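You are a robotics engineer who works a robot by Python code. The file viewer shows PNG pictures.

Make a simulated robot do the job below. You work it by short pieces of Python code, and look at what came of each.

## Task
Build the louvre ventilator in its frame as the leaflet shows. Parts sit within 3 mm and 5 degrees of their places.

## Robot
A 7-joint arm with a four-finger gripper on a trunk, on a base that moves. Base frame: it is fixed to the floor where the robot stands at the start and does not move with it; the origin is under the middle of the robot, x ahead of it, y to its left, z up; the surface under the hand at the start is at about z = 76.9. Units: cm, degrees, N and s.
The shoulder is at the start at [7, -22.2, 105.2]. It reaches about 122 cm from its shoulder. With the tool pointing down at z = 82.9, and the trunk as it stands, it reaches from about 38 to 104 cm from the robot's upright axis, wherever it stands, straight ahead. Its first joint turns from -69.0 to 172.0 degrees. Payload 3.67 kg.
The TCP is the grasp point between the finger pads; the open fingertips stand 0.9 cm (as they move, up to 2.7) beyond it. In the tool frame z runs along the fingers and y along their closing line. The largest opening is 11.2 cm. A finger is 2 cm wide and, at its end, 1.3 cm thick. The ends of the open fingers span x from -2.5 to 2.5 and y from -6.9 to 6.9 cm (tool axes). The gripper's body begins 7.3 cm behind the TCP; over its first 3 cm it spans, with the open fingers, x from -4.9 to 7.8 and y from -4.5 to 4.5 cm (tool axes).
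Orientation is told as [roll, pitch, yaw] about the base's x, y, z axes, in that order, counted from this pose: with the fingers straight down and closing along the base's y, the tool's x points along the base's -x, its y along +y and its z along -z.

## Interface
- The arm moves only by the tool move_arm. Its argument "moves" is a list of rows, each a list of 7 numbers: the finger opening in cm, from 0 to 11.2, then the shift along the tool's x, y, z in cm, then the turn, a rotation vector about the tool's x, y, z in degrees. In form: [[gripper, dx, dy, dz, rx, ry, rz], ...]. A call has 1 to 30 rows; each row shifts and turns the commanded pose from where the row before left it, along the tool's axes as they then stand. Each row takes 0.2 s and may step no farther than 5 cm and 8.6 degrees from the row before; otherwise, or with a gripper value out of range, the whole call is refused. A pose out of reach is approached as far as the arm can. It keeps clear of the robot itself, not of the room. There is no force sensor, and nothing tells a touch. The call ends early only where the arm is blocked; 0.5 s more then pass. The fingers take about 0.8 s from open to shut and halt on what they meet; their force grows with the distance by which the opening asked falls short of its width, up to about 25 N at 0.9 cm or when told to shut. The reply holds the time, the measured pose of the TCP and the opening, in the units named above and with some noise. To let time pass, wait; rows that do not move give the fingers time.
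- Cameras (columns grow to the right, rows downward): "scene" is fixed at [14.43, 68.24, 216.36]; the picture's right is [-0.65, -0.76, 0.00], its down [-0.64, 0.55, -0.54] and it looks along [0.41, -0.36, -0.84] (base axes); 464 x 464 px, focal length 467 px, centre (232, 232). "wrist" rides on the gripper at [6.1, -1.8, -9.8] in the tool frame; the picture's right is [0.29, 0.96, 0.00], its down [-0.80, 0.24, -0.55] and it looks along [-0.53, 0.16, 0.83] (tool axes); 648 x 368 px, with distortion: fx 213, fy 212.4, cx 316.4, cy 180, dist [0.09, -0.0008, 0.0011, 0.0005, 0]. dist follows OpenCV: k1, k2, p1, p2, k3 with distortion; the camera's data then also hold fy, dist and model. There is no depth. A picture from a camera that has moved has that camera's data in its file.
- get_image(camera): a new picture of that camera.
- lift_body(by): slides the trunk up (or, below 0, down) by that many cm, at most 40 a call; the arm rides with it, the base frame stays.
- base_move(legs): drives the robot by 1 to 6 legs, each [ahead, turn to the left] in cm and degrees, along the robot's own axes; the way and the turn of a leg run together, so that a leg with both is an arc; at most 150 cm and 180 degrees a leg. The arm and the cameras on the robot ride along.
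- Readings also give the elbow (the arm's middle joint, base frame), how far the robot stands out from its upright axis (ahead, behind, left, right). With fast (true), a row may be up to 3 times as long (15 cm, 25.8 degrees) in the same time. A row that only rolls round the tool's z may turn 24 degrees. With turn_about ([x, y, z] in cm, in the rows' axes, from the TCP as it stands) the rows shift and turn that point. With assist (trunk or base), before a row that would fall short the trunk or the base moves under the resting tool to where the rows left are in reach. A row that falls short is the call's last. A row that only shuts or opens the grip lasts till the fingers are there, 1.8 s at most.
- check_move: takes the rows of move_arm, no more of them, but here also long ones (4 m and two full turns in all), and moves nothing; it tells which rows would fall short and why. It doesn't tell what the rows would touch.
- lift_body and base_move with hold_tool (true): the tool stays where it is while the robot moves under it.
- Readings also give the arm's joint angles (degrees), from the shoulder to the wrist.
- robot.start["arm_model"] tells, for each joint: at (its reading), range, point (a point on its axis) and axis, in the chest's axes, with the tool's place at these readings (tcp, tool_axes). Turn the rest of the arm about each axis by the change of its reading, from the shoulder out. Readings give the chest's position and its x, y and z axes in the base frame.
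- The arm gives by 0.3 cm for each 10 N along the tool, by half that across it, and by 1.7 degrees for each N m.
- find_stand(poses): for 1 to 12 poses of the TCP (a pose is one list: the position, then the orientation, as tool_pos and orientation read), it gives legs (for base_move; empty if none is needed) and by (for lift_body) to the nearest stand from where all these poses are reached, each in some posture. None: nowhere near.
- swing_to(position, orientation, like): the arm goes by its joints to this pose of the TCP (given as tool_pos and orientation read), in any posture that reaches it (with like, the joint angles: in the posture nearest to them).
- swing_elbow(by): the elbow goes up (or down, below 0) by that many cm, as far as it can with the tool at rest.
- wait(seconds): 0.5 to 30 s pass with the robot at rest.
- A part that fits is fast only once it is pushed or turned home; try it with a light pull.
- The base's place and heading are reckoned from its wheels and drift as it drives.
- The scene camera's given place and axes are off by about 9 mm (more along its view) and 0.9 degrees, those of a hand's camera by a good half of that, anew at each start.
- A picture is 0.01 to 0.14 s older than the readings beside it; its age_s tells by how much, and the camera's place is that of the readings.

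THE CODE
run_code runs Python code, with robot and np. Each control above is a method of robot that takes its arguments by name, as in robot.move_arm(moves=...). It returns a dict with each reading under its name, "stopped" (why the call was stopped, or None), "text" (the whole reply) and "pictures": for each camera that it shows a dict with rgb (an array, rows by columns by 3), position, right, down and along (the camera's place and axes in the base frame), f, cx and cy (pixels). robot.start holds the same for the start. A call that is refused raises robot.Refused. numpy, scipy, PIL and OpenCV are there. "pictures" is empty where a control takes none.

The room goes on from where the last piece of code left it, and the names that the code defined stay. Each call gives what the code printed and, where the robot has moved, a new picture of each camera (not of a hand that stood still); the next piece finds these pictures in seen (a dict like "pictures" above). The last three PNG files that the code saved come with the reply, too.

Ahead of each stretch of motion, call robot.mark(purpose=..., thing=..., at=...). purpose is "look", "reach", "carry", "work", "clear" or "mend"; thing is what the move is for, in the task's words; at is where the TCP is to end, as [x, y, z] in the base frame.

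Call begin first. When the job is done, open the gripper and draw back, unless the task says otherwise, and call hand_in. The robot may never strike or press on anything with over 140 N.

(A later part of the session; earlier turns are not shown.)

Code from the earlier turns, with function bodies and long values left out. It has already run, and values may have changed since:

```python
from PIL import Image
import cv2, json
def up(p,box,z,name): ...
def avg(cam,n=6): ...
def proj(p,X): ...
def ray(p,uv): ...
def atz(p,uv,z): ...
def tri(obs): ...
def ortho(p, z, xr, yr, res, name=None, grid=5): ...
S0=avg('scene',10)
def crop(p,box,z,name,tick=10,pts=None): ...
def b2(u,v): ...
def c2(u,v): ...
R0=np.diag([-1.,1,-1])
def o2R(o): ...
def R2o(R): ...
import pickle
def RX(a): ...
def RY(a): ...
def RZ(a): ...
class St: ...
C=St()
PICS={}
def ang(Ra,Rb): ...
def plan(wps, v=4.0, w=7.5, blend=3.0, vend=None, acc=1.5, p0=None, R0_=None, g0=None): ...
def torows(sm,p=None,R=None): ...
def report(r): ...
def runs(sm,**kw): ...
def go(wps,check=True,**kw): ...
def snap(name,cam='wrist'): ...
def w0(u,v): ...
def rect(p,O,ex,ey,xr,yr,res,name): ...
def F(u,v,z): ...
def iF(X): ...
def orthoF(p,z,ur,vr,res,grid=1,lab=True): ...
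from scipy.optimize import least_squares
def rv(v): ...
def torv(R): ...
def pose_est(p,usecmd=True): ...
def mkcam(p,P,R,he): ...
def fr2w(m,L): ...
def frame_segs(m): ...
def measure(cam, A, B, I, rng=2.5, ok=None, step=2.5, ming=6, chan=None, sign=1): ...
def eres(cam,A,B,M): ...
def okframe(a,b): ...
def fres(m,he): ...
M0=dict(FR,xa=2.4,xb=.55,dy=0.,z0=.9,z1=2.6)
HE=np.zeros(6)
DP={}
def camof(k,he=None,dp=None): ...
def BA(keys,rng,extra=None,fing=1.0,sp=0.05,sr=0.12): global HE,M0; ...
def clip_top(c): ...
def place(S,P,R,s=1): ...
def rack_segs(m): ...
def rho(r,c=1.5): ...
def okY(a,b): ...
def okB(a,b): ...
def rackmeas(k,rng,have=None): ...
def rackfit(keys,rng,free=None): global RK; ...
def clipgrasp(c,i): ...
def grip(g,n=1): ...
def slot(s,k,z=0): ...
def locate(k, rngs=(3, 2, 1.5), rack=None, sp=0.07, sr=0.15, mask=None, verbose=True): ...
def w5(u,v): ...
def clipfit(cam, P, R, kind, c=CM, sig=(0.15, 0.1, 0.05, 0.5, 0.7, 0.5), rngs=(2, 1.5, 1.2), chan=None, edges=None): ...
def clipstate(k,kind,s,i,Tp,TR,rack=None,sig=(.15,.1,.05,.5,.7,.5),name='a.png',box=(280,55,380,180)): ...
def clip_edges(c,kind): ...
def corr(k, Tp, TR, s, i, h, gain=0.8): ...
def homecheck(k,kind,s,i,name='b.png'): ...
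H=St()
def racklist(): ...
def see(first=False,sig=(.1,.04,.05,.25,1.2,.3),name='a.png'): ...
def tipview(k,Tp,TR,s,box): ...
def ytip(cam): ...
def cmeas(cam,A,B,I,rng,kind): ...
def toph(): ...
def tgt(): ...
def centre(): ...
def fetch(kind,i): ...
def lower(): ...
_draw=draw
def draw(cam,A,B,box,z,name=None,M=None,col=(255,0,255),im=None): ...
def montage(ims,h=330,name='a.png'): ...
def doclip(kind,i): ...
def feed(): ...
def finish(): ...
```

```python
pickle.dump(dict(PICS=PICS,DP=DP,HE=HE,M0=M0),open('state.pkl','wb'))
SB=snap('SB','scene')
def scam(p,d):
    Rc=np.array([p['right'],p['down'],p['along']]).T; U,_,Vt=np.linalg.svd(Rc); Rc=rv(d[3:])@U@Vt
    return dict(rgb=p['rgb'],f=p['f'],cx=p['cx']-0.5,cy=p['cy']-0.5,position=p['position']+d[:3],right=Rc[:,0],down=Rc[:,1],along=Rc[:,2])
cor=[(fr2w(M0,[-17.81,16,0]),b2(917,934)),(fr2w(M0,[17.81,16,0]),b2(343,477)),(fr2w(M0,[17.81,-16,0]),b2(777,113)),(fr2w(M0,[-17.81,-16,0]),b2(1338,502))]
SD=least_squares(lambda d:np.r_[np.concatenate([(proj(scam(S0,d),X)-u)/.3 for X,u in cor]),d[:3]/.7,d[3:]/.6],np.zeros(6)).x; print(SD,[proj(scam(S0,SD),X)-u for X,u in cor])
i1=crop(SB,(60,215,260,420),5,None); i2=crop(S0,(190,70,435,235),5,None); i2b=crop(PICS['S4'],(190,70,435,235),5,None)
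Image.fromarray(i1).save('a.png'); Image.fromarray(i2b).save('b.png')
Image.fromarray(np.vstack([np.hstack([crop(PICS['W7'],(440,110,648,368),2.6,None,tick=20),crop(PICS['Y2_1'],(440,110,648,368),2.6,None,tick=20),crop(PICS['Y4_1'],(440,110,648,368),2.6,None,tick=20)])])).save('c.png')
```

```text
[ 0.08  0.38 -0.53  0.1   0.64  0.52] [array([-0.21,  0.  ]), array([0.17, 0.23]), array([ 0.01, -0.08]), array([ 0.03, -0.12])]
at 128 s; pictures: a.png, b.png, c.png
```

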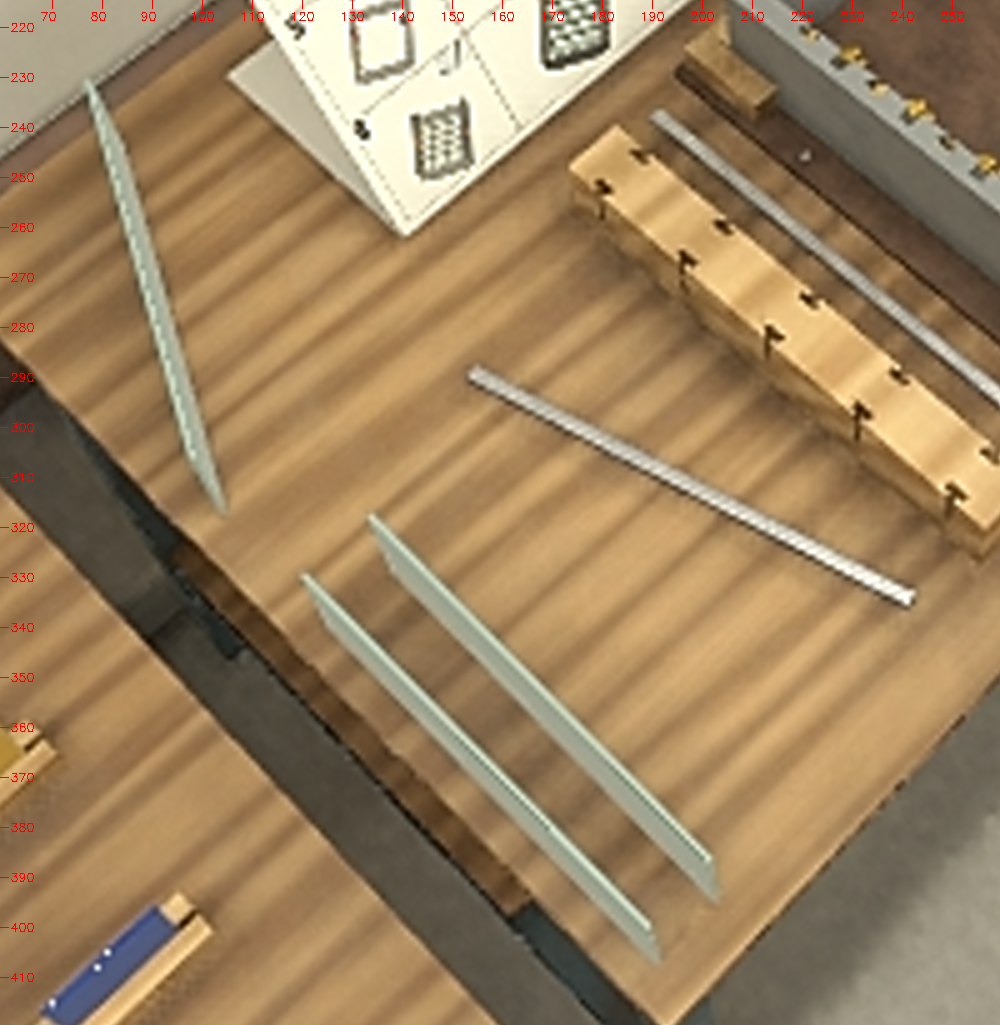

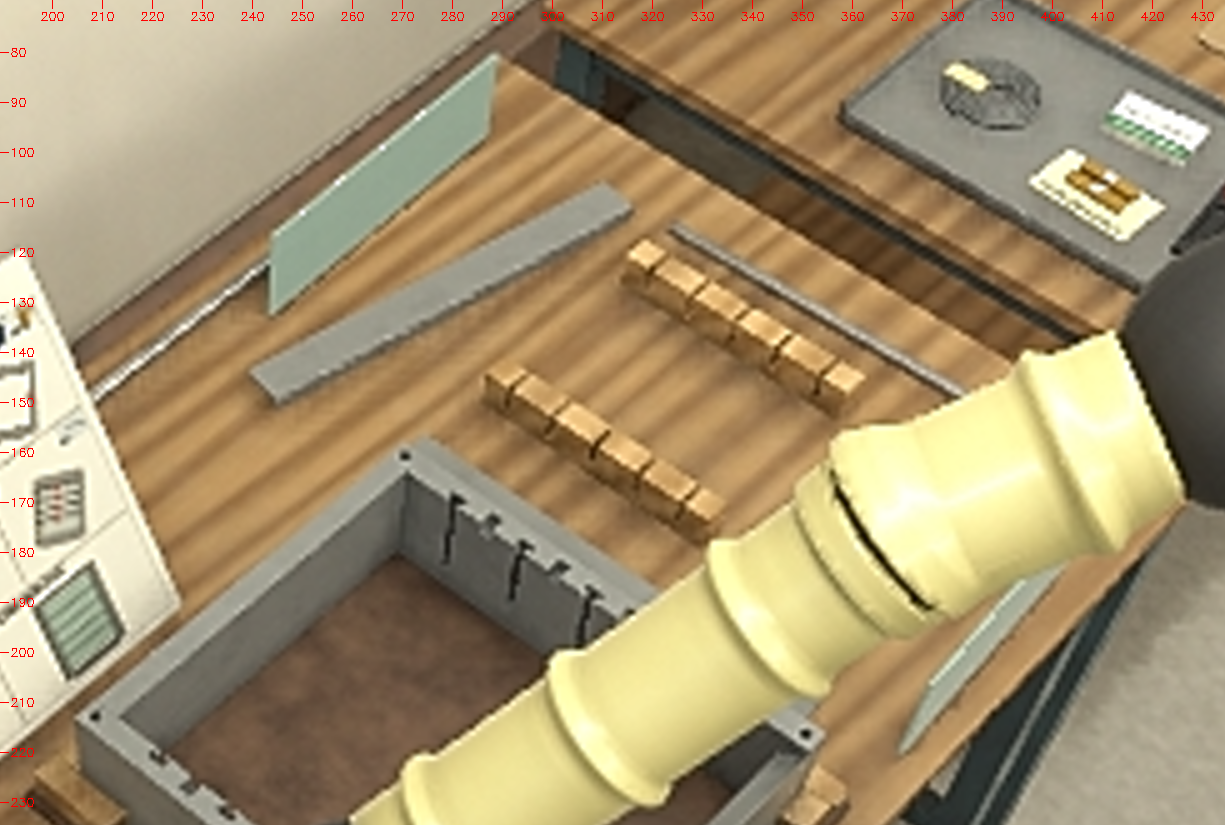

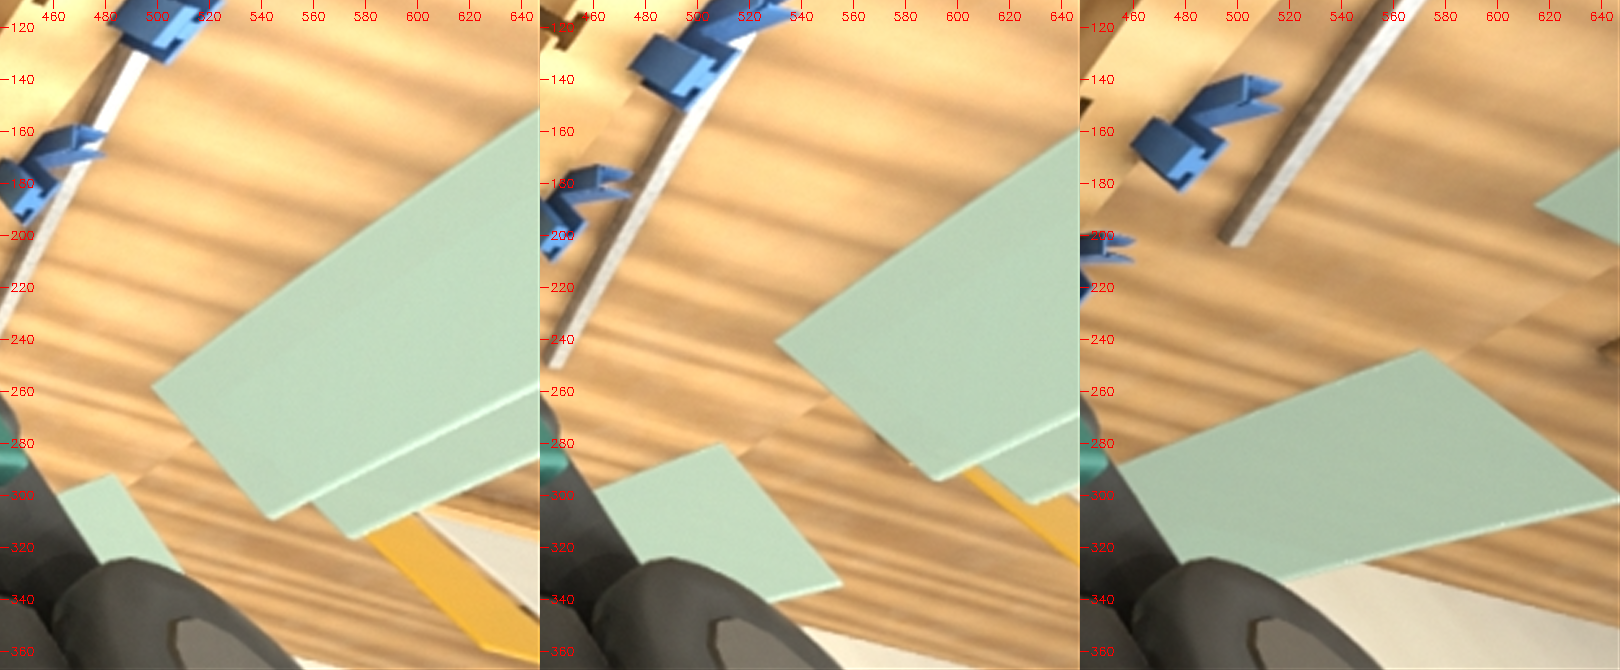

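```python
for n,o in [('BL1 far bot',[('W7',(498,258)),('Y2_1',(530.5,241)),('Y4_1',(614,188.3)),('W0',(571.3,209.7))]),('BL1 far top',[('W7',(544,309.5)),('Y2_1',(592,294.7)),('W3',(551.5,223))]),('BL3 near bot',[('W7',(482.5,292)),('Y2_1',(509,280)),('Y4_1',(570.5,244))])]:
    print(n,*tri([(camof(k),u) for k,u in o]))
sc=scam(SB,SD)
tops={1:[(134,317.3),(201.5,386)],2:[(120.3,329.3),(189.3,400)],3:[(77.3,231),(99,308)],4:[(375.5,206.5),(417.5,158.5)],5:[(244.3,116.5),(289,80.3)]}
bots={1:(203.3,395.5),2:(191.7,407.5),3:(104.5,317.7),4:(369.7,220.3),5:(243.8,132.7)}
for k in tops:
    a,b=atz(sc,np.array(tops[k]),83.2); print(k,a,b,np.linalg.norm(a-b),atz(sc,bots[k],75.2))
```

```text
BL1 far bot [73.38 56.46 75.78] [array([0.1, 0.1]), array([-0.6, -0.2]), array([0.1, 0.2]), array([ 0.3, -0.1])]
BL1 far top [73.08 55.87 85.09] [array([0.1, 0.1]), array([ 0.7, -0. ]), array([-0.7,  0.1])]
BL3 near bot [83.33 62.44 75.86] [array([ 0.2, -0. ]), array([-0.4,  0. ]), array([0.2, 0. ])]
1 [73.95 55.81 83.2 ] [44.96 52.8  83.2 ] 29.144699458770248 [44.33 53.12 75.2 ]
2 [73.4  61.03 83.2 ] [44.16 57.67 83.2 ] 29.433710331668195 [43.85 57.75 75.2 ]
3 [111.91  53.17  83.2 ] [83.3  62.27 83.2 ] 30.025575333856565 [83.46 62.3  75.2 ]
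4 [ 54.12 -31.63  83.2 ] [ 58.52 -60.78  83.2 ] 29.475033327787756 [ 53.82 -31.31  75.2 ]
5 [116.79 -25.42  83.2 ] [120.93 -54.15  83.2 ] 29.031708590016496 [116.   -24.77  75.2 ]
at 128 s; pictures: none, as the robot has not moved
```

```python
BD=dict(L=29.2,H=9.2,t=0.4,zt=75.8)
for k in tops:
    a,b=atz(sc,np.array(tops[k]),85.0); m=(a+b)/2
    if k in (1,2,3): d=a-b
    else: d=a-b
    BD['x%d'%k],BD['y%d'%k],BD['a%d'%k]=m[0],m[1],np.degrees(np.arctan2(d[1],d[0]))
BD['y1']-=0.0
def box_sil(cen,R,h,campos):
    # silhouette edges of a box (half sizes h) seen from campos
    q=R.T@(campos-cen); out=[]
    for ax in range(3):
        i,j=[x for x in range(3) if x!=ax]
        for si in (1,-1):
            for sj in (1,-1):
                if (si*q[i]>h[i])!=(sj*q[j]>h[j]): out.append((ax,i,si,j,sj))
    return out
def box_segs(cen,R,h,ed,n=(8,1,3)):
    A=[];B=[];I=[]
    for ax,i,si,j,sj in ed:
        if n[ax]==0: continue
        ts=np.linspace(-h[ax]*0.97,h[ax]*0.97,n[ax]+1)
        for t0,t1 in zip(ts[:-1],ts[1:]):
            a=np.zeros(3); a[i]=si*h[i]; a[j]=sj*h[j]; b=a.copy(); w=-a/np.linalg.norm(a); a[ax]=t0; b[ax]=t1
            A.append(cen+R@a); B.append(cen+R@b); I.append(R@w)
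    return np.array(A),np.array(B),np.array(I)
def bl(m,k): return np.array([m['x%d'%k],m['y%d'%k],m['zt']+m['H']/2]),RZ(m['a%d'%k]),np.array([m['L'],m['t'],m['H']])/2
def okblade(a,b): return a[1]>a[0]+4 and a[1]>110 and a[0]>90 and b[0]>b[1]-3 and b.sum()>230
def gmeas(cam,A,B,I,rng):
    # outline of a pale green blade: find by colour, refine by colour
    return measure(cam,A,B,I,rng,okblade,chan=[-1,1,0],ming=2.5,step=3)
def bladefit(obs,rng,fitsd=True,free=None):
    global SD
    names=free or list(BD); x0=np.r_[[BD[n] for n in names],SD]; Ms=[]
    getc=lambda k,sd: scam(PICS[k],sd) if 'dist' not in PICS[k] else camof(k)
    for k,ids in obs:
        c=getc(k,SD)
        for i in ids:
            ed=box_sil(*bl(BD,i),c['position']); A,B,I=box_segs(*bl(BD,i),ed,(8,0,3)); M=gmeas(c,A,B,I,rng*(1 if 'dist' in c else .6))
            if len(M): Ms.append((k,c,i,ed,M))
    def f(x):
        m=dict(BD,**dict(zip(names,x))); sd=x[-6:] if fitsd else SD; r=[]
        for k,c,i,ed,M in Ms:
            cc=c if 'dist' in c else scam(PICS[k],sd); r.append(rho(eres(cc,*box_segs(*bl(m,i),ed,(8,0,3))[:2],M)/(0.6 if 'dist' in c else 0.35)))
        r+=[(proj(scam(S0,sd),X)-u)/.1 for X,u in cor]+[sd[:3]/.7,sd[3:]/.6,(x-x0)/1.0,[(m['t']-.4)/.05]]
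        return np.concatenate(r)
    x=least_squares(f,x0,x_scale=.1).x; BD.update(zip(names,x))
    if fitsd: SD=x[-6:]
    return Ms
PICS['S0']=S0
obs=[('SB',[1,2,3,4,5]),('S0',[4,5])]+[(k,[1,3]) for k in ('W0','W1','W3','W4','W5','W7','Y2_1','Y3_1','Y4_1','Y5_1','Y2a','B1a')]+[(k,[5]) for k in ('W0','W1','B1b','B2_1','B3_1','B4_1','B5_1','B5z')]
for rng in (5,3,2): Ms=bladefit(obs,rng)
print({k:round(float(v),2) for k,v in BD.items()},SD)
print([(k,i,len(M),round(float(np.median(eres(c if 'dist' in c else scam(PICS[k],SD),*box_segs(*bl(BD,i),ed,(8,0,3))[:2],M))),2)) for k,c,i,ed,M in Ms])
def drawbox(c,boxes,box,z,im=None):
    for b in boxes:
        A,B,_=box_segs(*b,box_sil(*b,c['position'])); im=_draw(c,A,B,box,z,im=im)
    return im
montage([drawbox(scam(SB,SD),[bl(BD,i) for i in range(1,6)],(60,70,430,420),2.4),drawbox(camof('W4'),[bl(BD,i) for i in (1,2)],(430,90,648,368),3)],840)
```

```text
{'L': 29.2, 'H': 8.9, 't': 0.4, 'zt': 75.96, 'x1': 58.78, 'y1': 54.7, 'a1': 6.05, 'x2': 58.39, 'y2': 59.54, 'a2': 6.61, 'x3': 97.05, 'y3': 57.95, 'a3': -18.0, 'x4': 55.92, 'y4': -45.21, 'a4': 98.66, 'x5': 117.78, 'y5': -38.59, 'a5': 98.66} [ 0.24  1.15 -0.64 -0.18  0.72  0.47]
[('SB', 1, 27, 0.12), ('SB', 2, 28, -0.01), ('SB', 3, 30, 0.08), ('SB', 4, 17, 0.05), ('SB', 5, 32, 0.03), ('S0', 4, 14, 0.01), ('S0', 5, 37, 0.05), ('W0', 1, 47, 0.02), ('W0', 3, 29, 0.11), ('W1', 3, 94, 0.03), ('W3', 1, 74, -0.06), ('W3', 3, 37, -0.15), ('W4', 1, 74, -0.26), ('W4', 3, 1, 0.04), ('W5', 1, 61, 0.16), ('W7', 1, 79, -0.0), ('W7', 3, 20, -0.06), ('Y2_1', 1, 67, 0.02), ('Y2_1', 3, 42, 0.1), ('Y3_1', 1, 52, 0.07), ('Y3_1', 3, 71, 0.12), ('Y4_1', 1, 16, 0.46), ('Y4_1', 3, 105, 0.1), ('Y5_1', 3, 101, 0.09), ('Y2a', 1, 79, 0.0), ('B1a', 1, 60, 0.11), ('W0', 5, 46, -0.24), ('W1', 5, 35, -0.16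), ('B1b', 5, 77, -0.03), ('B2_1', 5, 87, -0.14), ('B3_1', 5, 93, -0.11), ('B4_1', 5, 114, -0.08), ('B5_1', 5, 126, -0.08), ('B5z', 5, 97, -0.06)]
at 128 s; pictures: a.png
```

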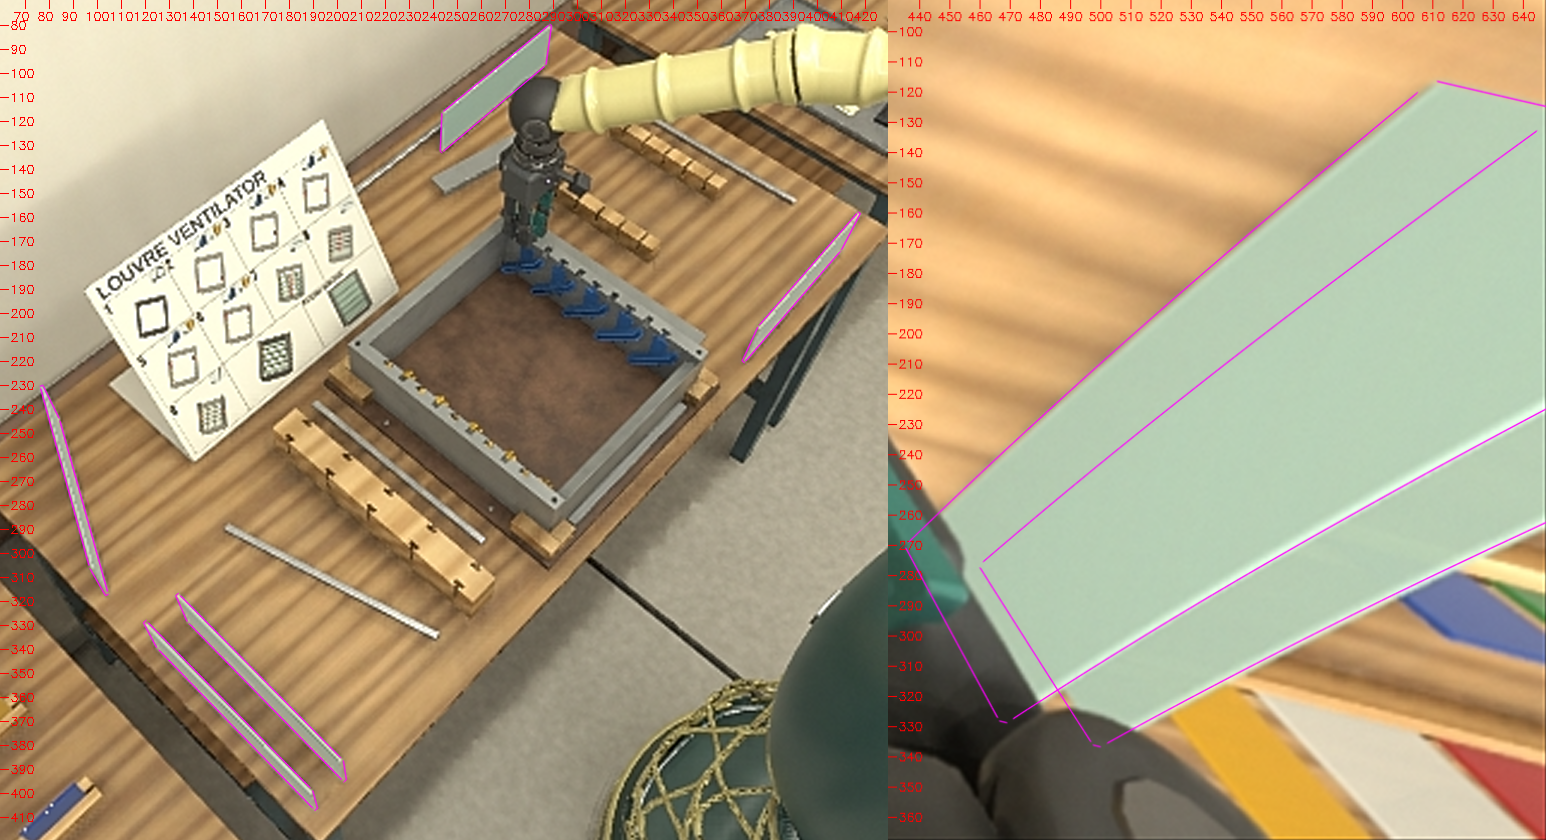

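```python
def rectplane(c,O,ex,ey,xr,yr,res,grid=1):
    im=rect(c,O,ex,ey,xr,yr,res,None)
    for x in np.arange(np.ceil(xr[0]/grid)*grid,xr[1],grid):
        cv2.putText(im,'%g'%x,(int((x-xr[0])/res)-6,12),0,0.4,(255,0,0),1)
        for y in np.arange(np.ceil(yr[0]/grid)*grid,yr[1],grid): cv2.circle(im,(int(round((x-xr[0])/res)),int(round((y-yr[0])/res))),1,(255,0,0),-1)
    for y in np.arange(np.ceil(yr[0]/grid)*grid,yr[1],grid): cv2.putText(im,'%g'%y,(0,int((y-yr[0])/res)+4),0,0.4,(255,0,0),1)
    return im
FRz=RZ(6.5+M0['fyaw']); eu,ev,ez=FRz.T
ed_=(eu-ez)/np.sqrt(2); en_=(eu+ez)/np.sqrt(2)   # down the channel; normal (up, far)
ims=[]
for k,i in (('B1e',0),('B2_3',1),('B3_1',2),('B4_1',3)):
    ims.append(rectplane(camof(k),slot(1,i,-5)-1.58*ev,ed_,-en_,(-5.5,5.5),(-1.2,1.2),0.008,0.5))
Image.fromarray(np.vstack(ims)).save('a.png')
for n,o in [('sill inner L',[('W7',(335,45.5)),('W0',(463,43))])]: 
    X,e=tri([(camof(k),u) for k,u in o]); print(n,(X-fr2w(M0,[0,0,0]))@FRz,e)
ims=[rectplane(camof(k),fr2w(M0,[0,s*15,0]),eu,-ez,(-21,-10),(-1,8),0.02) for k,s in (('W0',1),('B1e',1))]+[rectplane(scam(SB,SD),fr2w(M0,[0,-15,0]),eu,-ez,(-21,-10),(-1,8),0.02)]
Image.fromarray(np.hstack(ims)).save('b.png')
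```

```text
sill inner L [-16.88  14.8   -2.5 ] [array([ 0. , -0.1]), array([-0.,  0.])]
at 128 s; pictures: a.png, b.png
```

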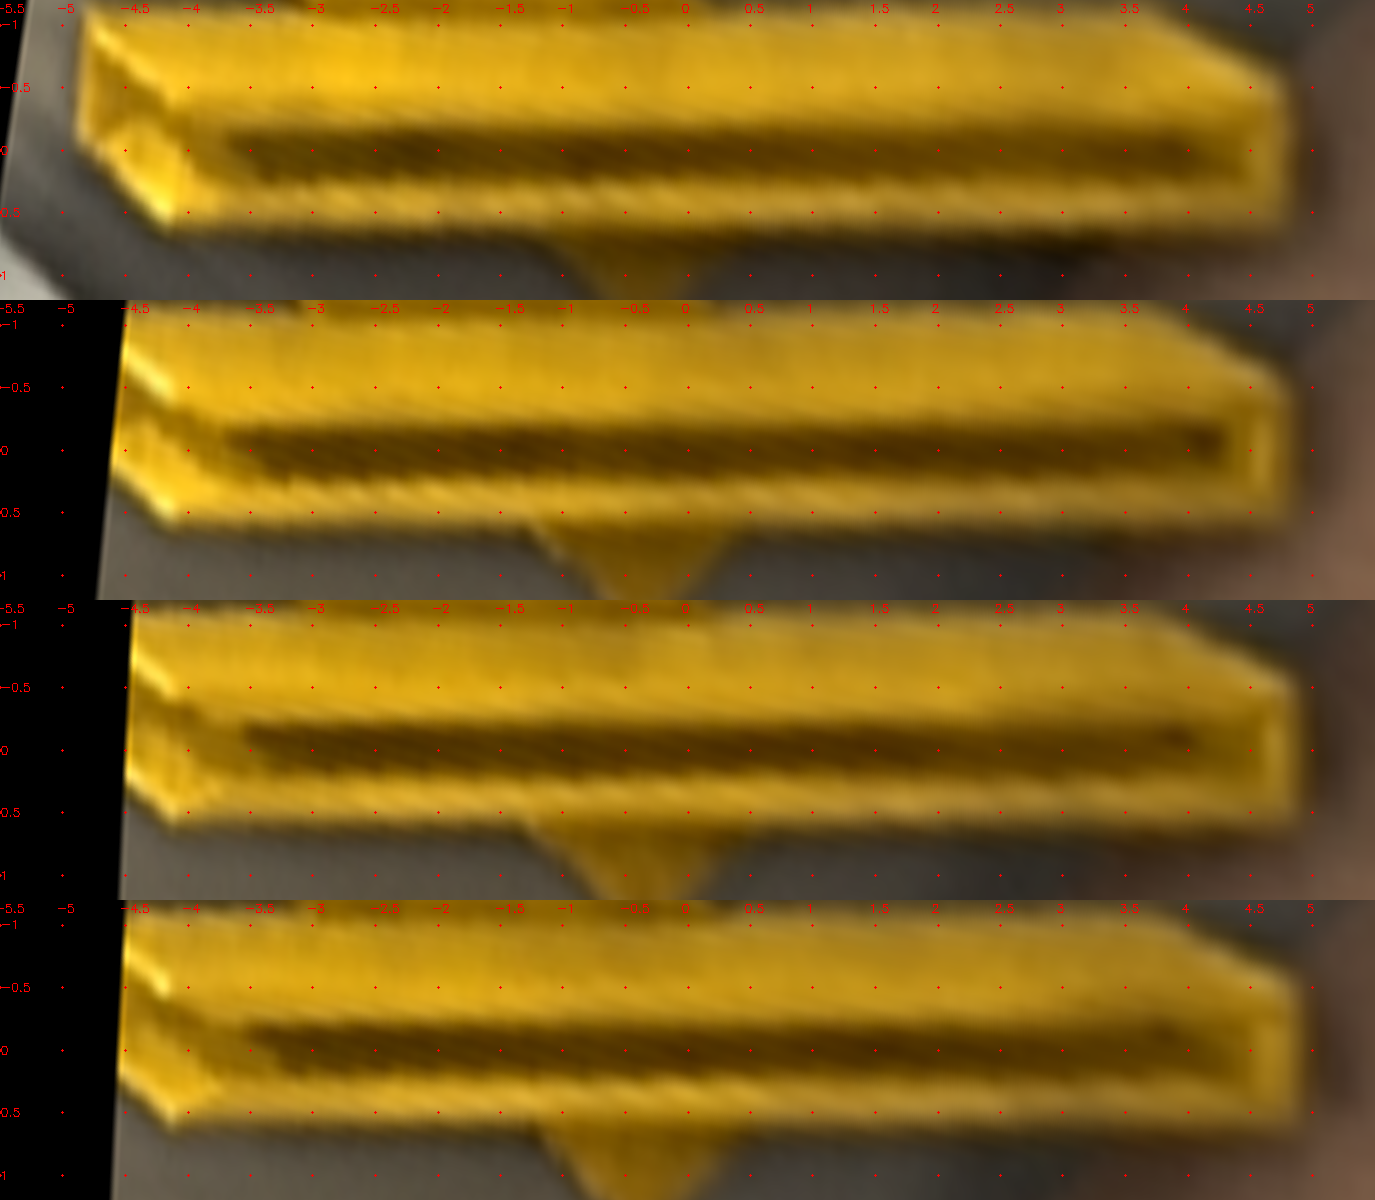

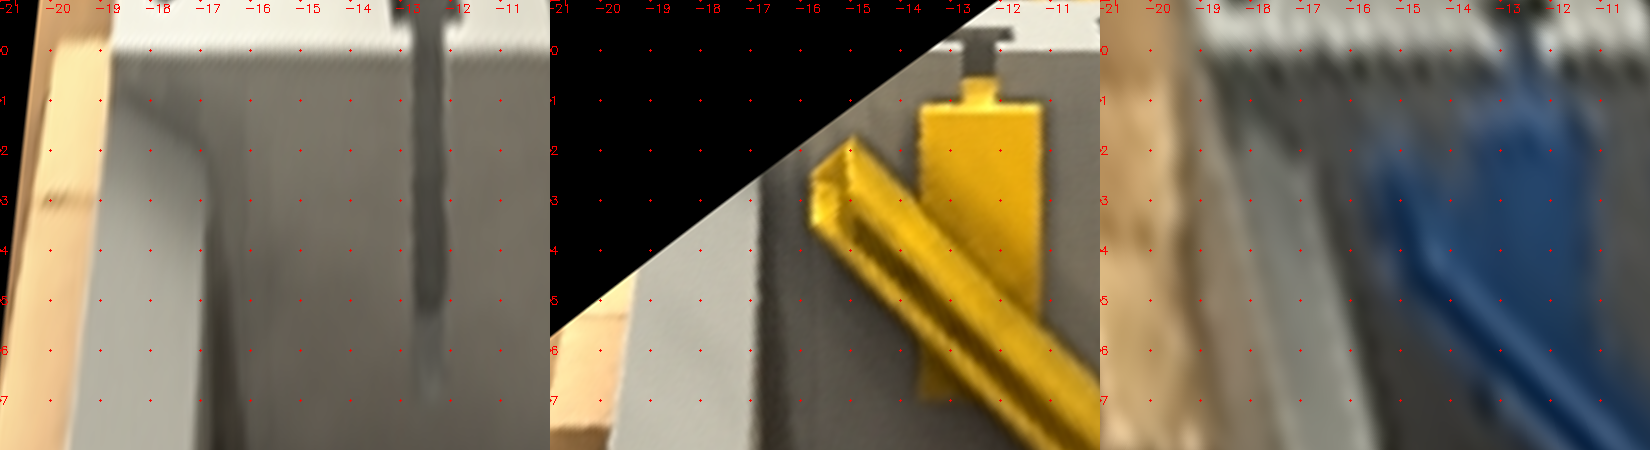

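```python
BD.update(zt=75.93,H=9.0)
def bladegrasp(i,depth,flip=False):
    cen,Rb,h=bl(BD,i); R=RZ(BD['a%d'%i]+(180 if flip else 0))@R0
    return np.array([cen[0],cen[1],BD['zt']+BD['H']-depth+2.7]),R
Rins=np.array([-ev,-en_,ed_]).T; print(np.linalg.det(Rins),R2o(Rins))
def chan(i,s,v=0.,n=0.): return fr2w(M0,[(i-2)*M0['pit'],v,-5.0])+s*ed_+n*en_
pg,Rg=bladegrasp(4,2.6)
ph=pg+[7,-1,12]
sm=plan([(C.p+[0,0,4],None,4),(ph,Rg,8),(pg+[0,0,6],Rg,3),(pg,Rg,3),(pg+[0,0,15],Rg,0),(chan(2,-19),Rins,0),(chan(2,-4.6),Rins,0)])
print(len(sm),robot.check_move(moves=torows(sm[::-1][::3][::-1]))['text'])
robot.mark(purpose='reach',thing='blade (near right)',at=[float(x) for x in pg])
go([(C.p+[0,0,4],None,4,2.5),(ph,Rg,8,4.5)],blend=3,w=8)
snap('L4a'); c=camof('L4a')
Image.fromarray(drawbox(c,[bl(BD,4)],(0,0,648,368),2.2)).save('a.png')
```

```text
0.9999999999999998 [-45.     0.    96.56]
37 every row is in reach
t 131.2 pos [62.76, -46.31, 97.06] o [-0.2, 0.1, 98.5] g 8.0 | err [-0.16 -0.1   0.03] [-0.07 -0.21 -0.16] | q [147.4, 68.6, 37.7, 111.7, -72.4, -86.2, -65.1] chest z 105.16
at 131 s; pictures: scene, wrist, a.png
```

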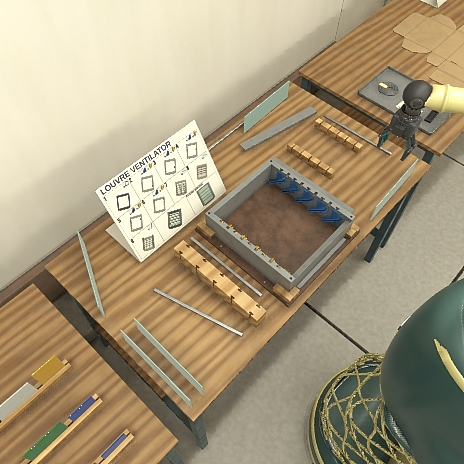

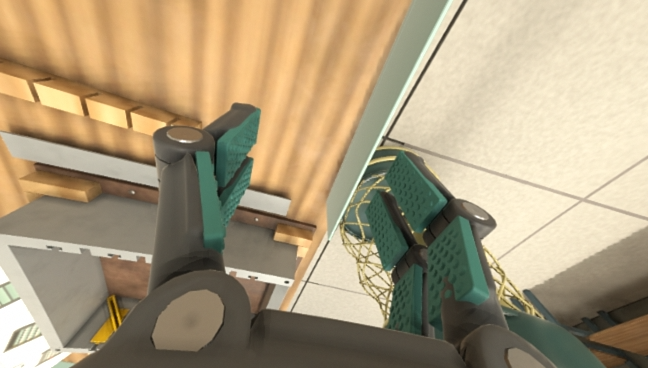

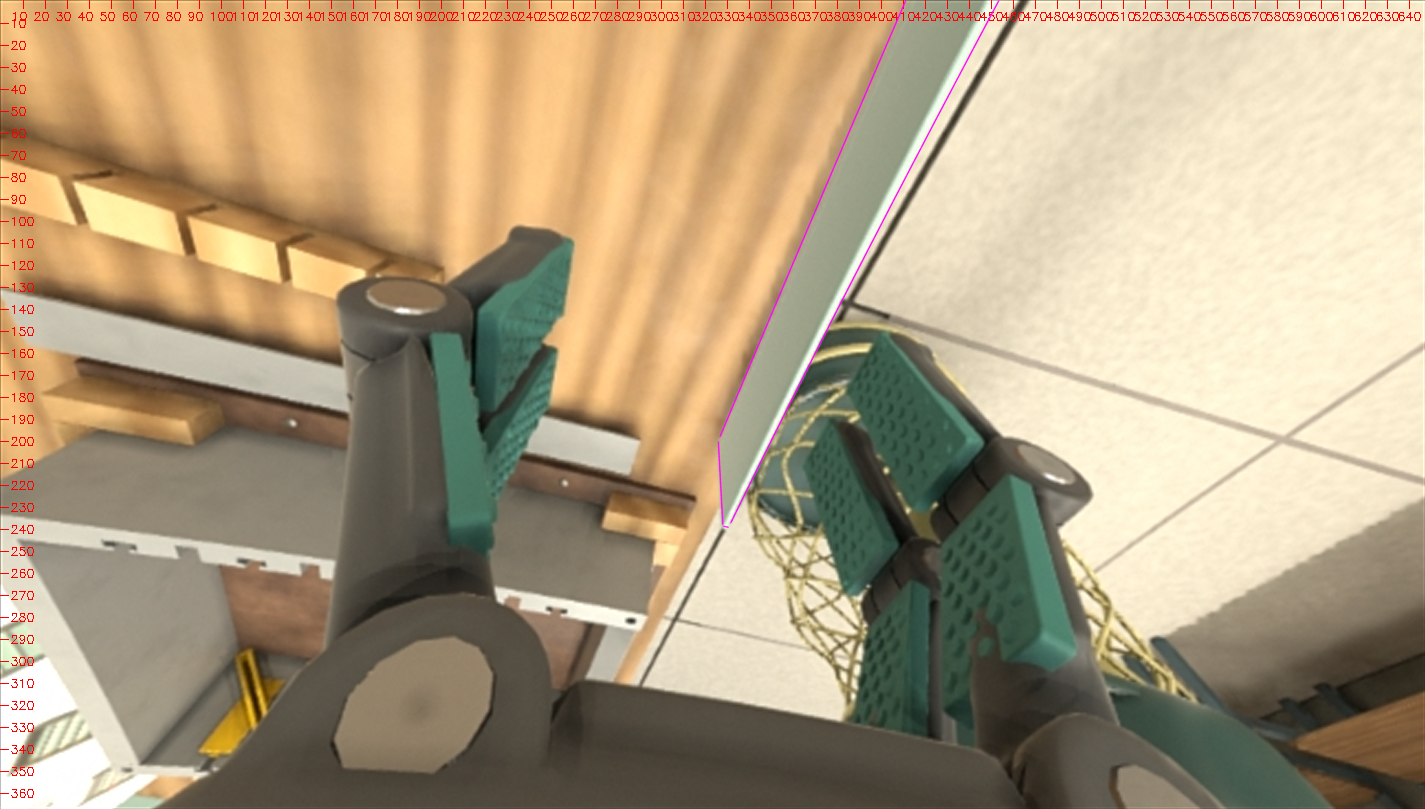

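```python
print(C.last['elbow'])
locate('L4a',rngs=(4,3,2))
old=(HE.copy(),dict(M0))
keys=['W0','W1','W3','W4','L4a','W7','B1e','B3_1','B5_1','Y5_1','Y3_1']
for rng in (2,1.5): Ms,st,sd=BA(keys,rng,sp=0.045,sr=0.11)
print({k:round(float(M0[k]),3) for k in ('fu','fv','fz','fyaw','hw','pit','z1','z0')},HE,old[0]); [print(k,v) for k,v in st.items()]
FRz=RZ(6.5+M0['fyaw']); eu,ev,ez=FRz.T; ed_=(eu-ez)/np.sqrt(2); en_=(eu+ez)/np.sqrt(2); Rins=np.array([-ev,-en_,ed_]).T
c=camof('L4a'); i1=drawbox(c,[bl(BD,4)],(315,185,355,250),12); i2=drawbox(c,[bl(BD,4)],(390,0,465,65),12); montage([i1,i2],780)
```

```text
[21.03, -69.65, 121.14]
L4a n 169 0 res 0.06 hand-cmd (uvz) [-0.12 -0.12  0.02] rot [-0.   -0.28 -0.06]
{'fu': 71.204, 'fv': -10.185, 'fz': 86.083, 'fyaw': 0.079, 'hw': 14.97, 'pit': 6.197, 'z1': 2.627, 'z0': 0.812} [ 0.2  -0.3   0.43  0.3  -0.   -0.1 ] [ 0.2  -0.31  0.46  0.23 -0.02 -0.08]
W0 (233, 0.06, array([ 0.01,  0.01, -0.02,  0.06, -0.07, -0.  ]))
W1 (151, 0.05, array([-0.05,  0.01,  0.01, -0.04,  0.08,  0.01]))
W3 (125, 0.06, array([ 0.05, -0.01, -0.  ,  0.11,  0.  , -0.05]))
W4 (168, 0.05, array([ 0.01, -0.03, -0.02, -0.01,  0.05,  0.08]))
L4a (169, 0.05, array([-0.02, -0.03,  0.02,  0.05, -0.1 ,  0.01]))
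W7 (121, 0.07, array([ 0.05, -0.  , -0.04, -0.  , -0.  ,  0.06]))
B1e (134, 0.06, array([ 0.03, -0.05,  0.01, -0.1 , -0.  , -0.  ]))
B3_1 (139, 0.05, array([-0.02,  0.01,  0.01,  0.01, -0.03, -0.05]))
B5_1 (123, 0.04, array([-0.03,  0.02, -0.05,  0.01,  0.02, -0.02]))
Y5_1 (92, 0.04, array([-0.02,  0.01,  0.03,  0.03,  0.03, -0.03]))
Y3_1 (113, 0.05, array([-0.  ,  0.07,  0.05,  0.02, -0.02,  0.07]))
at 131 s; pictures: a.png
```

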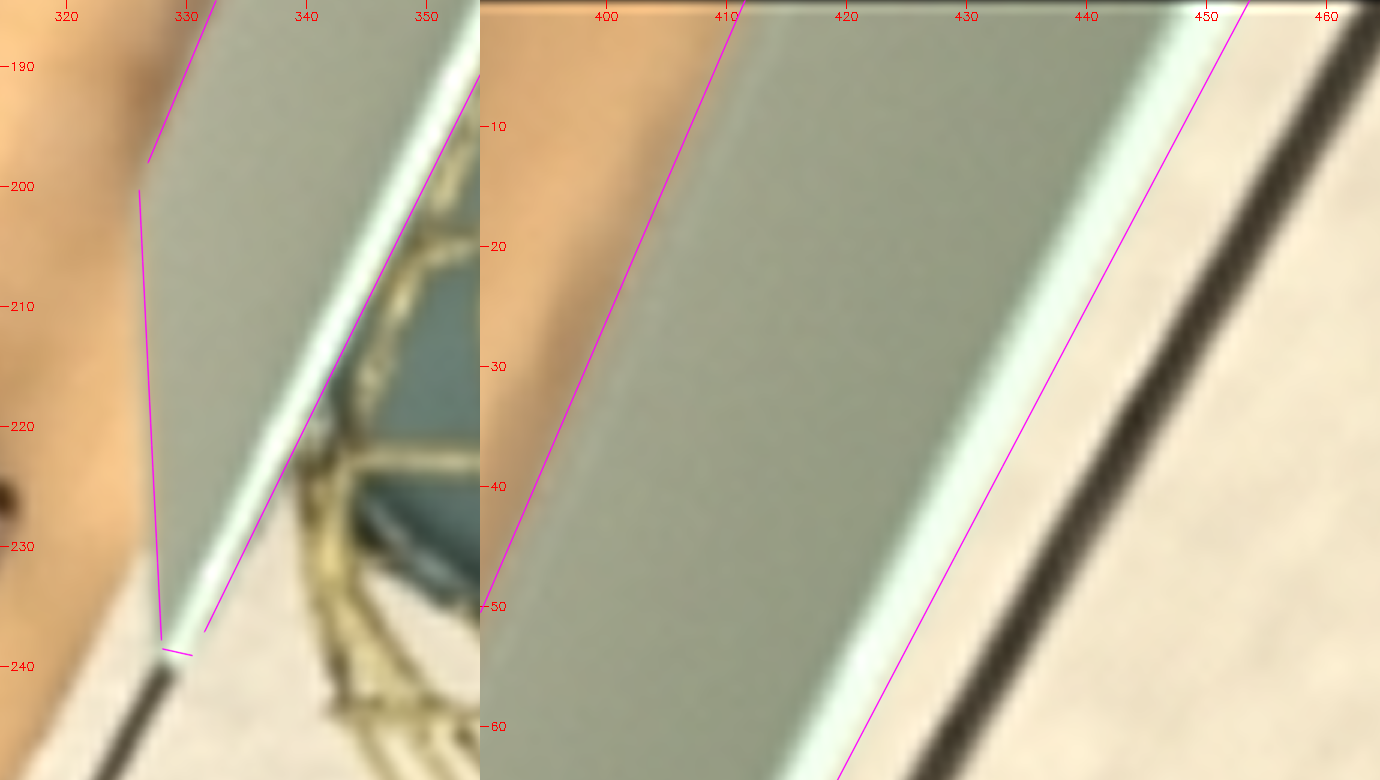

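```python
pg,Rg=bladegrasp(4,2.6)
ph=pg+Rg@[8.0,0.5,-8.5]
go([(ph,Rg,5.0)])
snap('L4b'); locate('L4b'); c=camof('L4b')
i1=drawbox(c,[bl(BD,4)],(330,5,390,65),11); i2=drawbox(c,[bl(BD,4)],(240,0,420,320),2); montage([i1,i2],660)
```

```text
t 132.7 pos [56.67, -53.14, 93.46] o [-0.2, 0.0, 98.5] g 4.96 | err [ 0.04  0.05 -0.07] [ 0.03 -0.2  -0.16] | q [154.9, 83.4, 33.6, 116.0, -81.1, -94.7, -69.0] chest z 105.16 
L4b n 65 0 res 0.06 hand-cmd (uvz) [ 0.02  0.01 -0.01] rot [ 0.07 -0.18 -0.03]
at 133 s; pictures: scene, wrist, a.png
```

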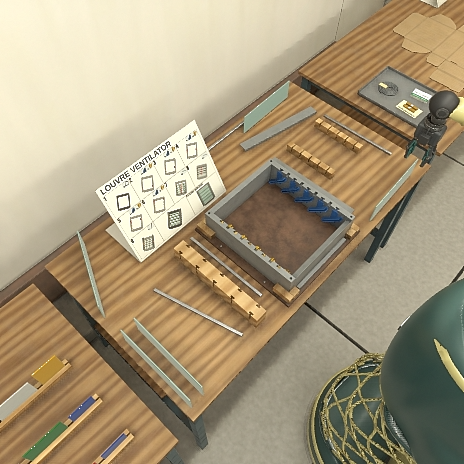

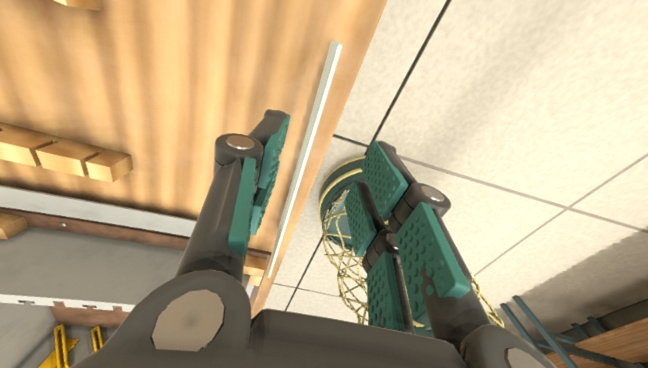

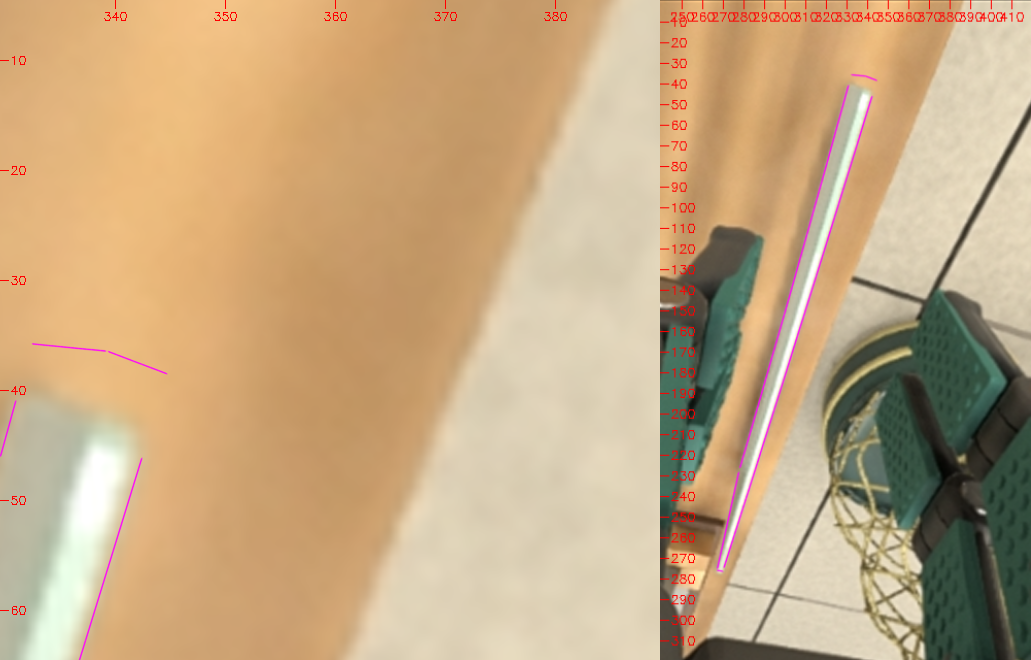

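```python
def blade_edges(cen,R,h,campos):
    q=R.T@(campos-cen); sy=np.sign(q[1]); S=[]; xs=np.linspace(-h[0]+.3,h[0]-.3,11)
    return sy,xs
def bsegs(cen,R,h,sy):
    S=[]; xs=np.linspace(-h[0]+.3,h[0]-.3,11)
    for x0,x1 in zip(xs[:-1],xs[1:]):
        S+=[([x0,sy*h[1],h[2]],[x1,sy*h[1],h[2]],[0,-sy,0]),([x0,-sy*h[1],h[2]],[x1,-sy*h[1],h[2]],[0,sy,0]),([x0,sy*h[1],-h[2]],[x1,sy*h[1],-h[2]],[0,0,1])]
    for e in (1,-1): S+=[([e*h[0],-.08,h[2]],[e*h[0],.08,h[2]],[-e,0,0]),([e*h[0],sy*h[1],-h[2]+1],[e*h[0],sy*h[1],h[2]-1],[-e,0,0])]
    return place(np.array(S,float),cen,R)
def bmeas(c,A,B,I,rng):
    n=np.arange(len(A)); top=(n<30)&(n%3<2)|(n==30)|(n==32)
    M1=measure(c,A,B,I,rng,lambda a,b:a[1]>185 and a[1]>=a[0]-3,chan=[0,.5,.5],ming=6,step=3); M1=M1[top[M1[:,0].astype(int)]]
    M2=measure(c,A,B,I,rng,okblade,chan=[-1,1,0],ming=2.5,step=3); M2=M2[~top[M2[:,0].astype(int)]]; M2[:,6]*=.6
    M=np.vstack([M1,M2]); M[M[:,0]>=30,6]*=2; return M
def bfit(i,keys,rngs=(5,2.5,1.5),extra=(),pri={}):
    names=['x%d'%i,'y%d'%i,'a%d'%i]+list(extra); cams=[camof(k) for k in keys]
    for rng in rngs:
        cen,R,h=bl(BD,i); sys_=[np.sign((R.T@(c['position']-cen))[1]) for c in cams]
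        Ms=[bmeas(c,*bsegs(cen,R,h,sy),rng) for c,sy in zip(cams,sys_)]; x0=np.array([BD[n] for n in names])
        def f(x):
            m=dict(BD,**dict(zip(names,x))); return np.concatenate([rho(eres(c,*bsegs(*bl(m,i),sy)[:2],M)/.4,2 if rng>3 else 1.5) for c,sy,M in zip(cams,sys_,Ms)]+[(x-x0)/.5]+[[(m[n]-a)/s] for n,(a,s) in pri.items()])
        BD.update(zip(names,least_squares(f,x0,x_scale=.1).x))
    print({n:round(float(BD[n]),3) for n in names})
    out=[]
    for c,sy,M in zip(cams,sys_,Ms):
        A,B,_=bsegs(*bl(BD,i),sy); r=eres(c,A,B,M)/M[:,6]; j=M[:,0].astype(int); g=np.where(j<30,j%3,j-27)
        print('  ',[(int(t),int((g==t).sum()),round(float(np.median(r[g==t])),2)) for t in np.unique(g)]); out.append((c,A,B,M))
    return out
BD['x4']-=0.04; BD['y4']+=0.27
o=bfit(4,['L4a','L4b'],rngs=(2.5,2,1.5),extra=('L','H','t','zt'),pri=dict(zt=(75.95,.07)))
montage([_draw(*o[0][:3],(315,185,355,250),10,M=o[0][3]),_draw(*o[1][:3],(320,30,355,80),12,M=o[1][3]),_draw(*o[1][:3],(255,235,295,290),12,M=o[1][3])],560)
```

```text
{'x4': 55.857, 'y4': -44.882, 'a4': 98.672, 'L': 29.166, 'H': 8.929, 't': 0.317, 'zt': 75.95}
   [(0, 76, 0.09), (1, 73, 0.09), (3, 1, -0.15)]
   [(0, 71, -0.11), (1, 71, -0.08), (3, 1, 0.18), (4, 3, 0.24)]
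at 133 s; pictures: a.png
```

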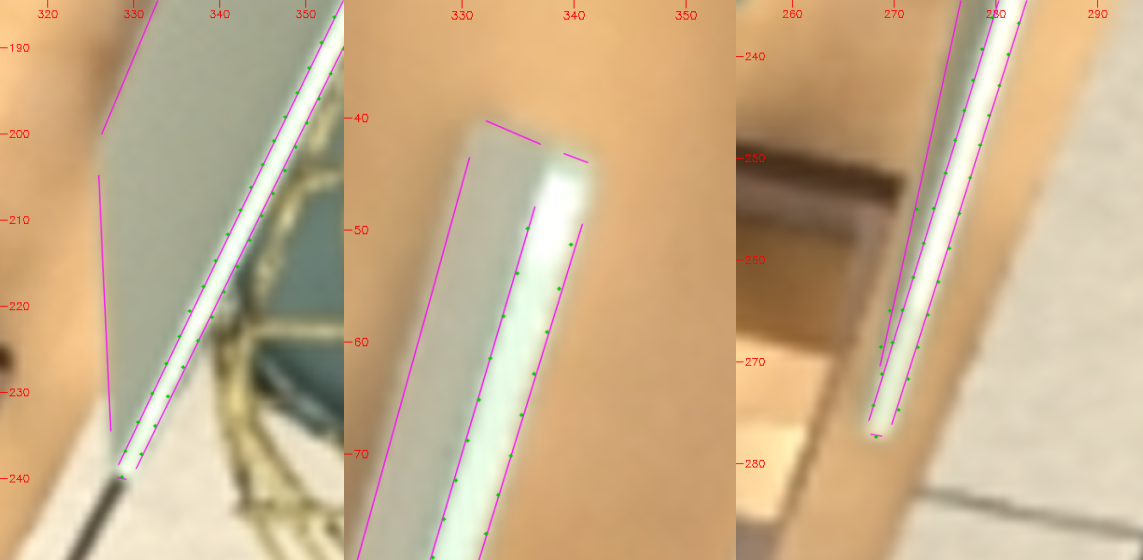

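```python
BD['t']=0.33
def pickblade(i,depth,nm):
    pg,Rg=bladegrasp(i,depth); robot.mark(purpose='reach',thing=nm,at=[float(x) for x in pg])
    go([(pg+[0,0,4.5],Rg,3.0,3),(pg,Rg,2.4,1.5)],blend=2.2,vend=0.4)
    k='L%dg'%i; snap(k); locate(k); c=camof(k); cen,Rb,h=bl(BD,i)
    H.bp=c['R'].T@(cen-c['P']); print('blade centre in hand',H.bp,'yaw',torv(c['R'].T@Rb@R0))
    A,B,I=bsegs(cen,Rb,h,np.sign((Rb.T@(c['position']-cen))[1])); M=bmeas(c,A,B,I,4); r=eres(c,A,B,M)/M[:,6]
    print('edge residual px',[round(float(np.median(r[M[:,0]%3==t])),2) for t in (0,1) if (M[:,0]%3==t).any()])
    return _draw(c,A,B,(260,0,420,320),2)
i1=pickblade(4,2.6,'blade (near right)')
assert abs(H.bp[1])<0.2
grip(1.0); grip(0.0)
snap('L4h'); montage([i1,crop(PICS['L4h'],(260,0,420,320),2,None)],640)
```

```text
t 135.2 pos [55.78, -44.76, 84.99] o [-0.1, 0.0, 98.4] g 2.42 | err [-0.08  0.12  0.01] [ 0.01 -0.1  -0.27] | q [145.0, 77.6, 31.9, 123.6, -83.7, -81.2, -58.5] chest z 105.2 
L4g n 0 0 res None hand-cmd (uvz) [-0.    0.05 -0.04] rot [ 0.03 -0.09 -0.09]
blade centre in hand [0.05 0.01 4.52] yaw [-0.09  0.02 -0.09]
edge residual px [-0.6, -0.14]
t 135.8 pos [55.85, -44.84, 85.08] o [-0.1, -0.2, 98.6] g 1.05 | err [-0.01  0.04  0.1 ] [ 0.21 -0.07 -0.07] | q [145.0, 77.7, 31.9, 123.6, -83.6, -81.3, -58.6] chest z 105.2 
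t 136.4 pos [55.79, -44.94, 85.0] o [-0.1, -0.2, 98.7] g 0.38 | err [-0.07 -0.06  0.02] [ 0.21 -0.07  0.03] | q [145.1, 77.8, 31.9, 123.6, -83.7, -81.3, -58.7] chest z 105.2
at 136 s; pictures: scene, wrist, a.png
```

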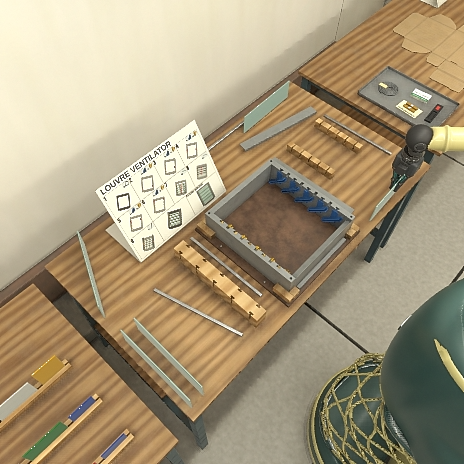

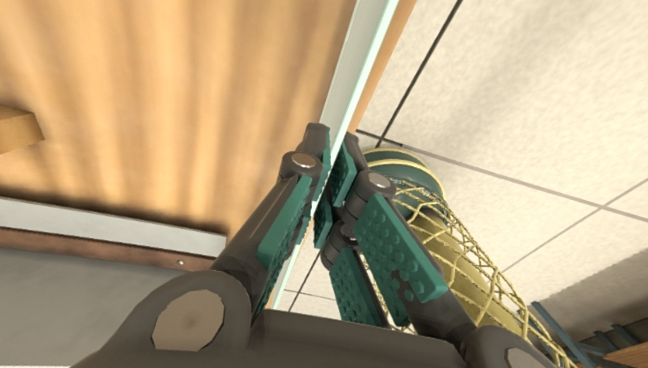

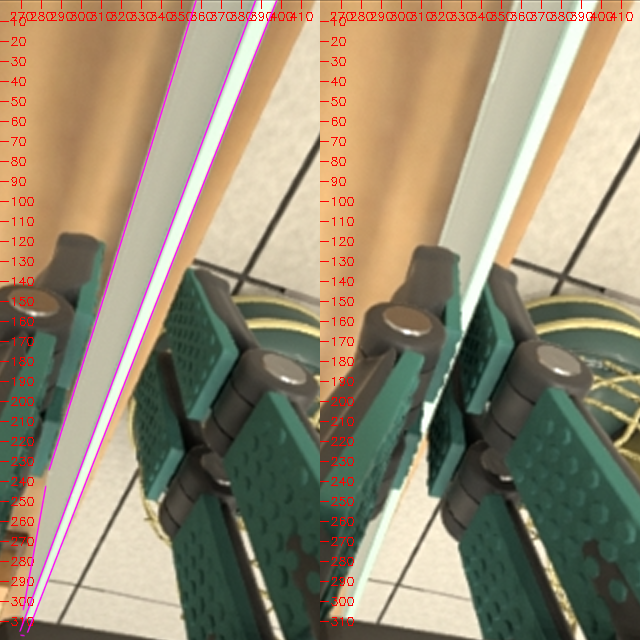

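```python
def preins(i,gap=1.5):
    return chan(i,-4.2-gap-4.5)-Rins@H.bp*[1,1,1]+0
H.bp[1]=0
pi_=preins(2); robot.mark(purpose='carry',thing='blade (near right)',at=[float(x) for x in chan(2,0)-Rins@H.bp])
p0=C.p.copy(); Rg=C.R.copy()
go([(p0+[0,0,3],Rg,0,1.8),(p0+[0,2,14.5],Rg,0,3.5),(pi_-5*ed_,Rins,0,4),(pi_,Rins,0,1.5)],blend=4,w=6,vend=0.4,acc=1.0)
print(C.last['elbow'])
snap('I3a'); snap('I3as','scene'); locate('I3a',rngs=(4,3,2,1.5)); c=camof('I3a')
A,B,_=frame_segs(M0); im=_draw(c,A,B,(0,0,648,368),2.2); cen=c['P']+c['R']@H.bp; A,B,_=bsegs(cen,c['R']@R0,bl(BD,4)[2],-1); Image.fromarray(_draw(c,A,B,(0,0,648,368),2.2,im=im,col=(0,0,255))).save('a.png')
```

```text
t 141.1 pos [61.45, -3.03, 91.47] o [-45.1, -0.1, 96.4] g 0.38 | err [-0.1   0.17 -0.02] [ 0.11 -0.09 -0.18] | q [129.4, 29.7, 52.9, 138.4, -127.1, -64.8, 23.3] chest z 105.21 
[44.42, -45.44, 133.08]
I3a n 122 0 res 0.06 hand-cmd (uvz) [-0.05  0.1  -0.05] rot [-0.02  0.02 -0.11]
at 141 s; pictures: scene, wrist, a.png
```

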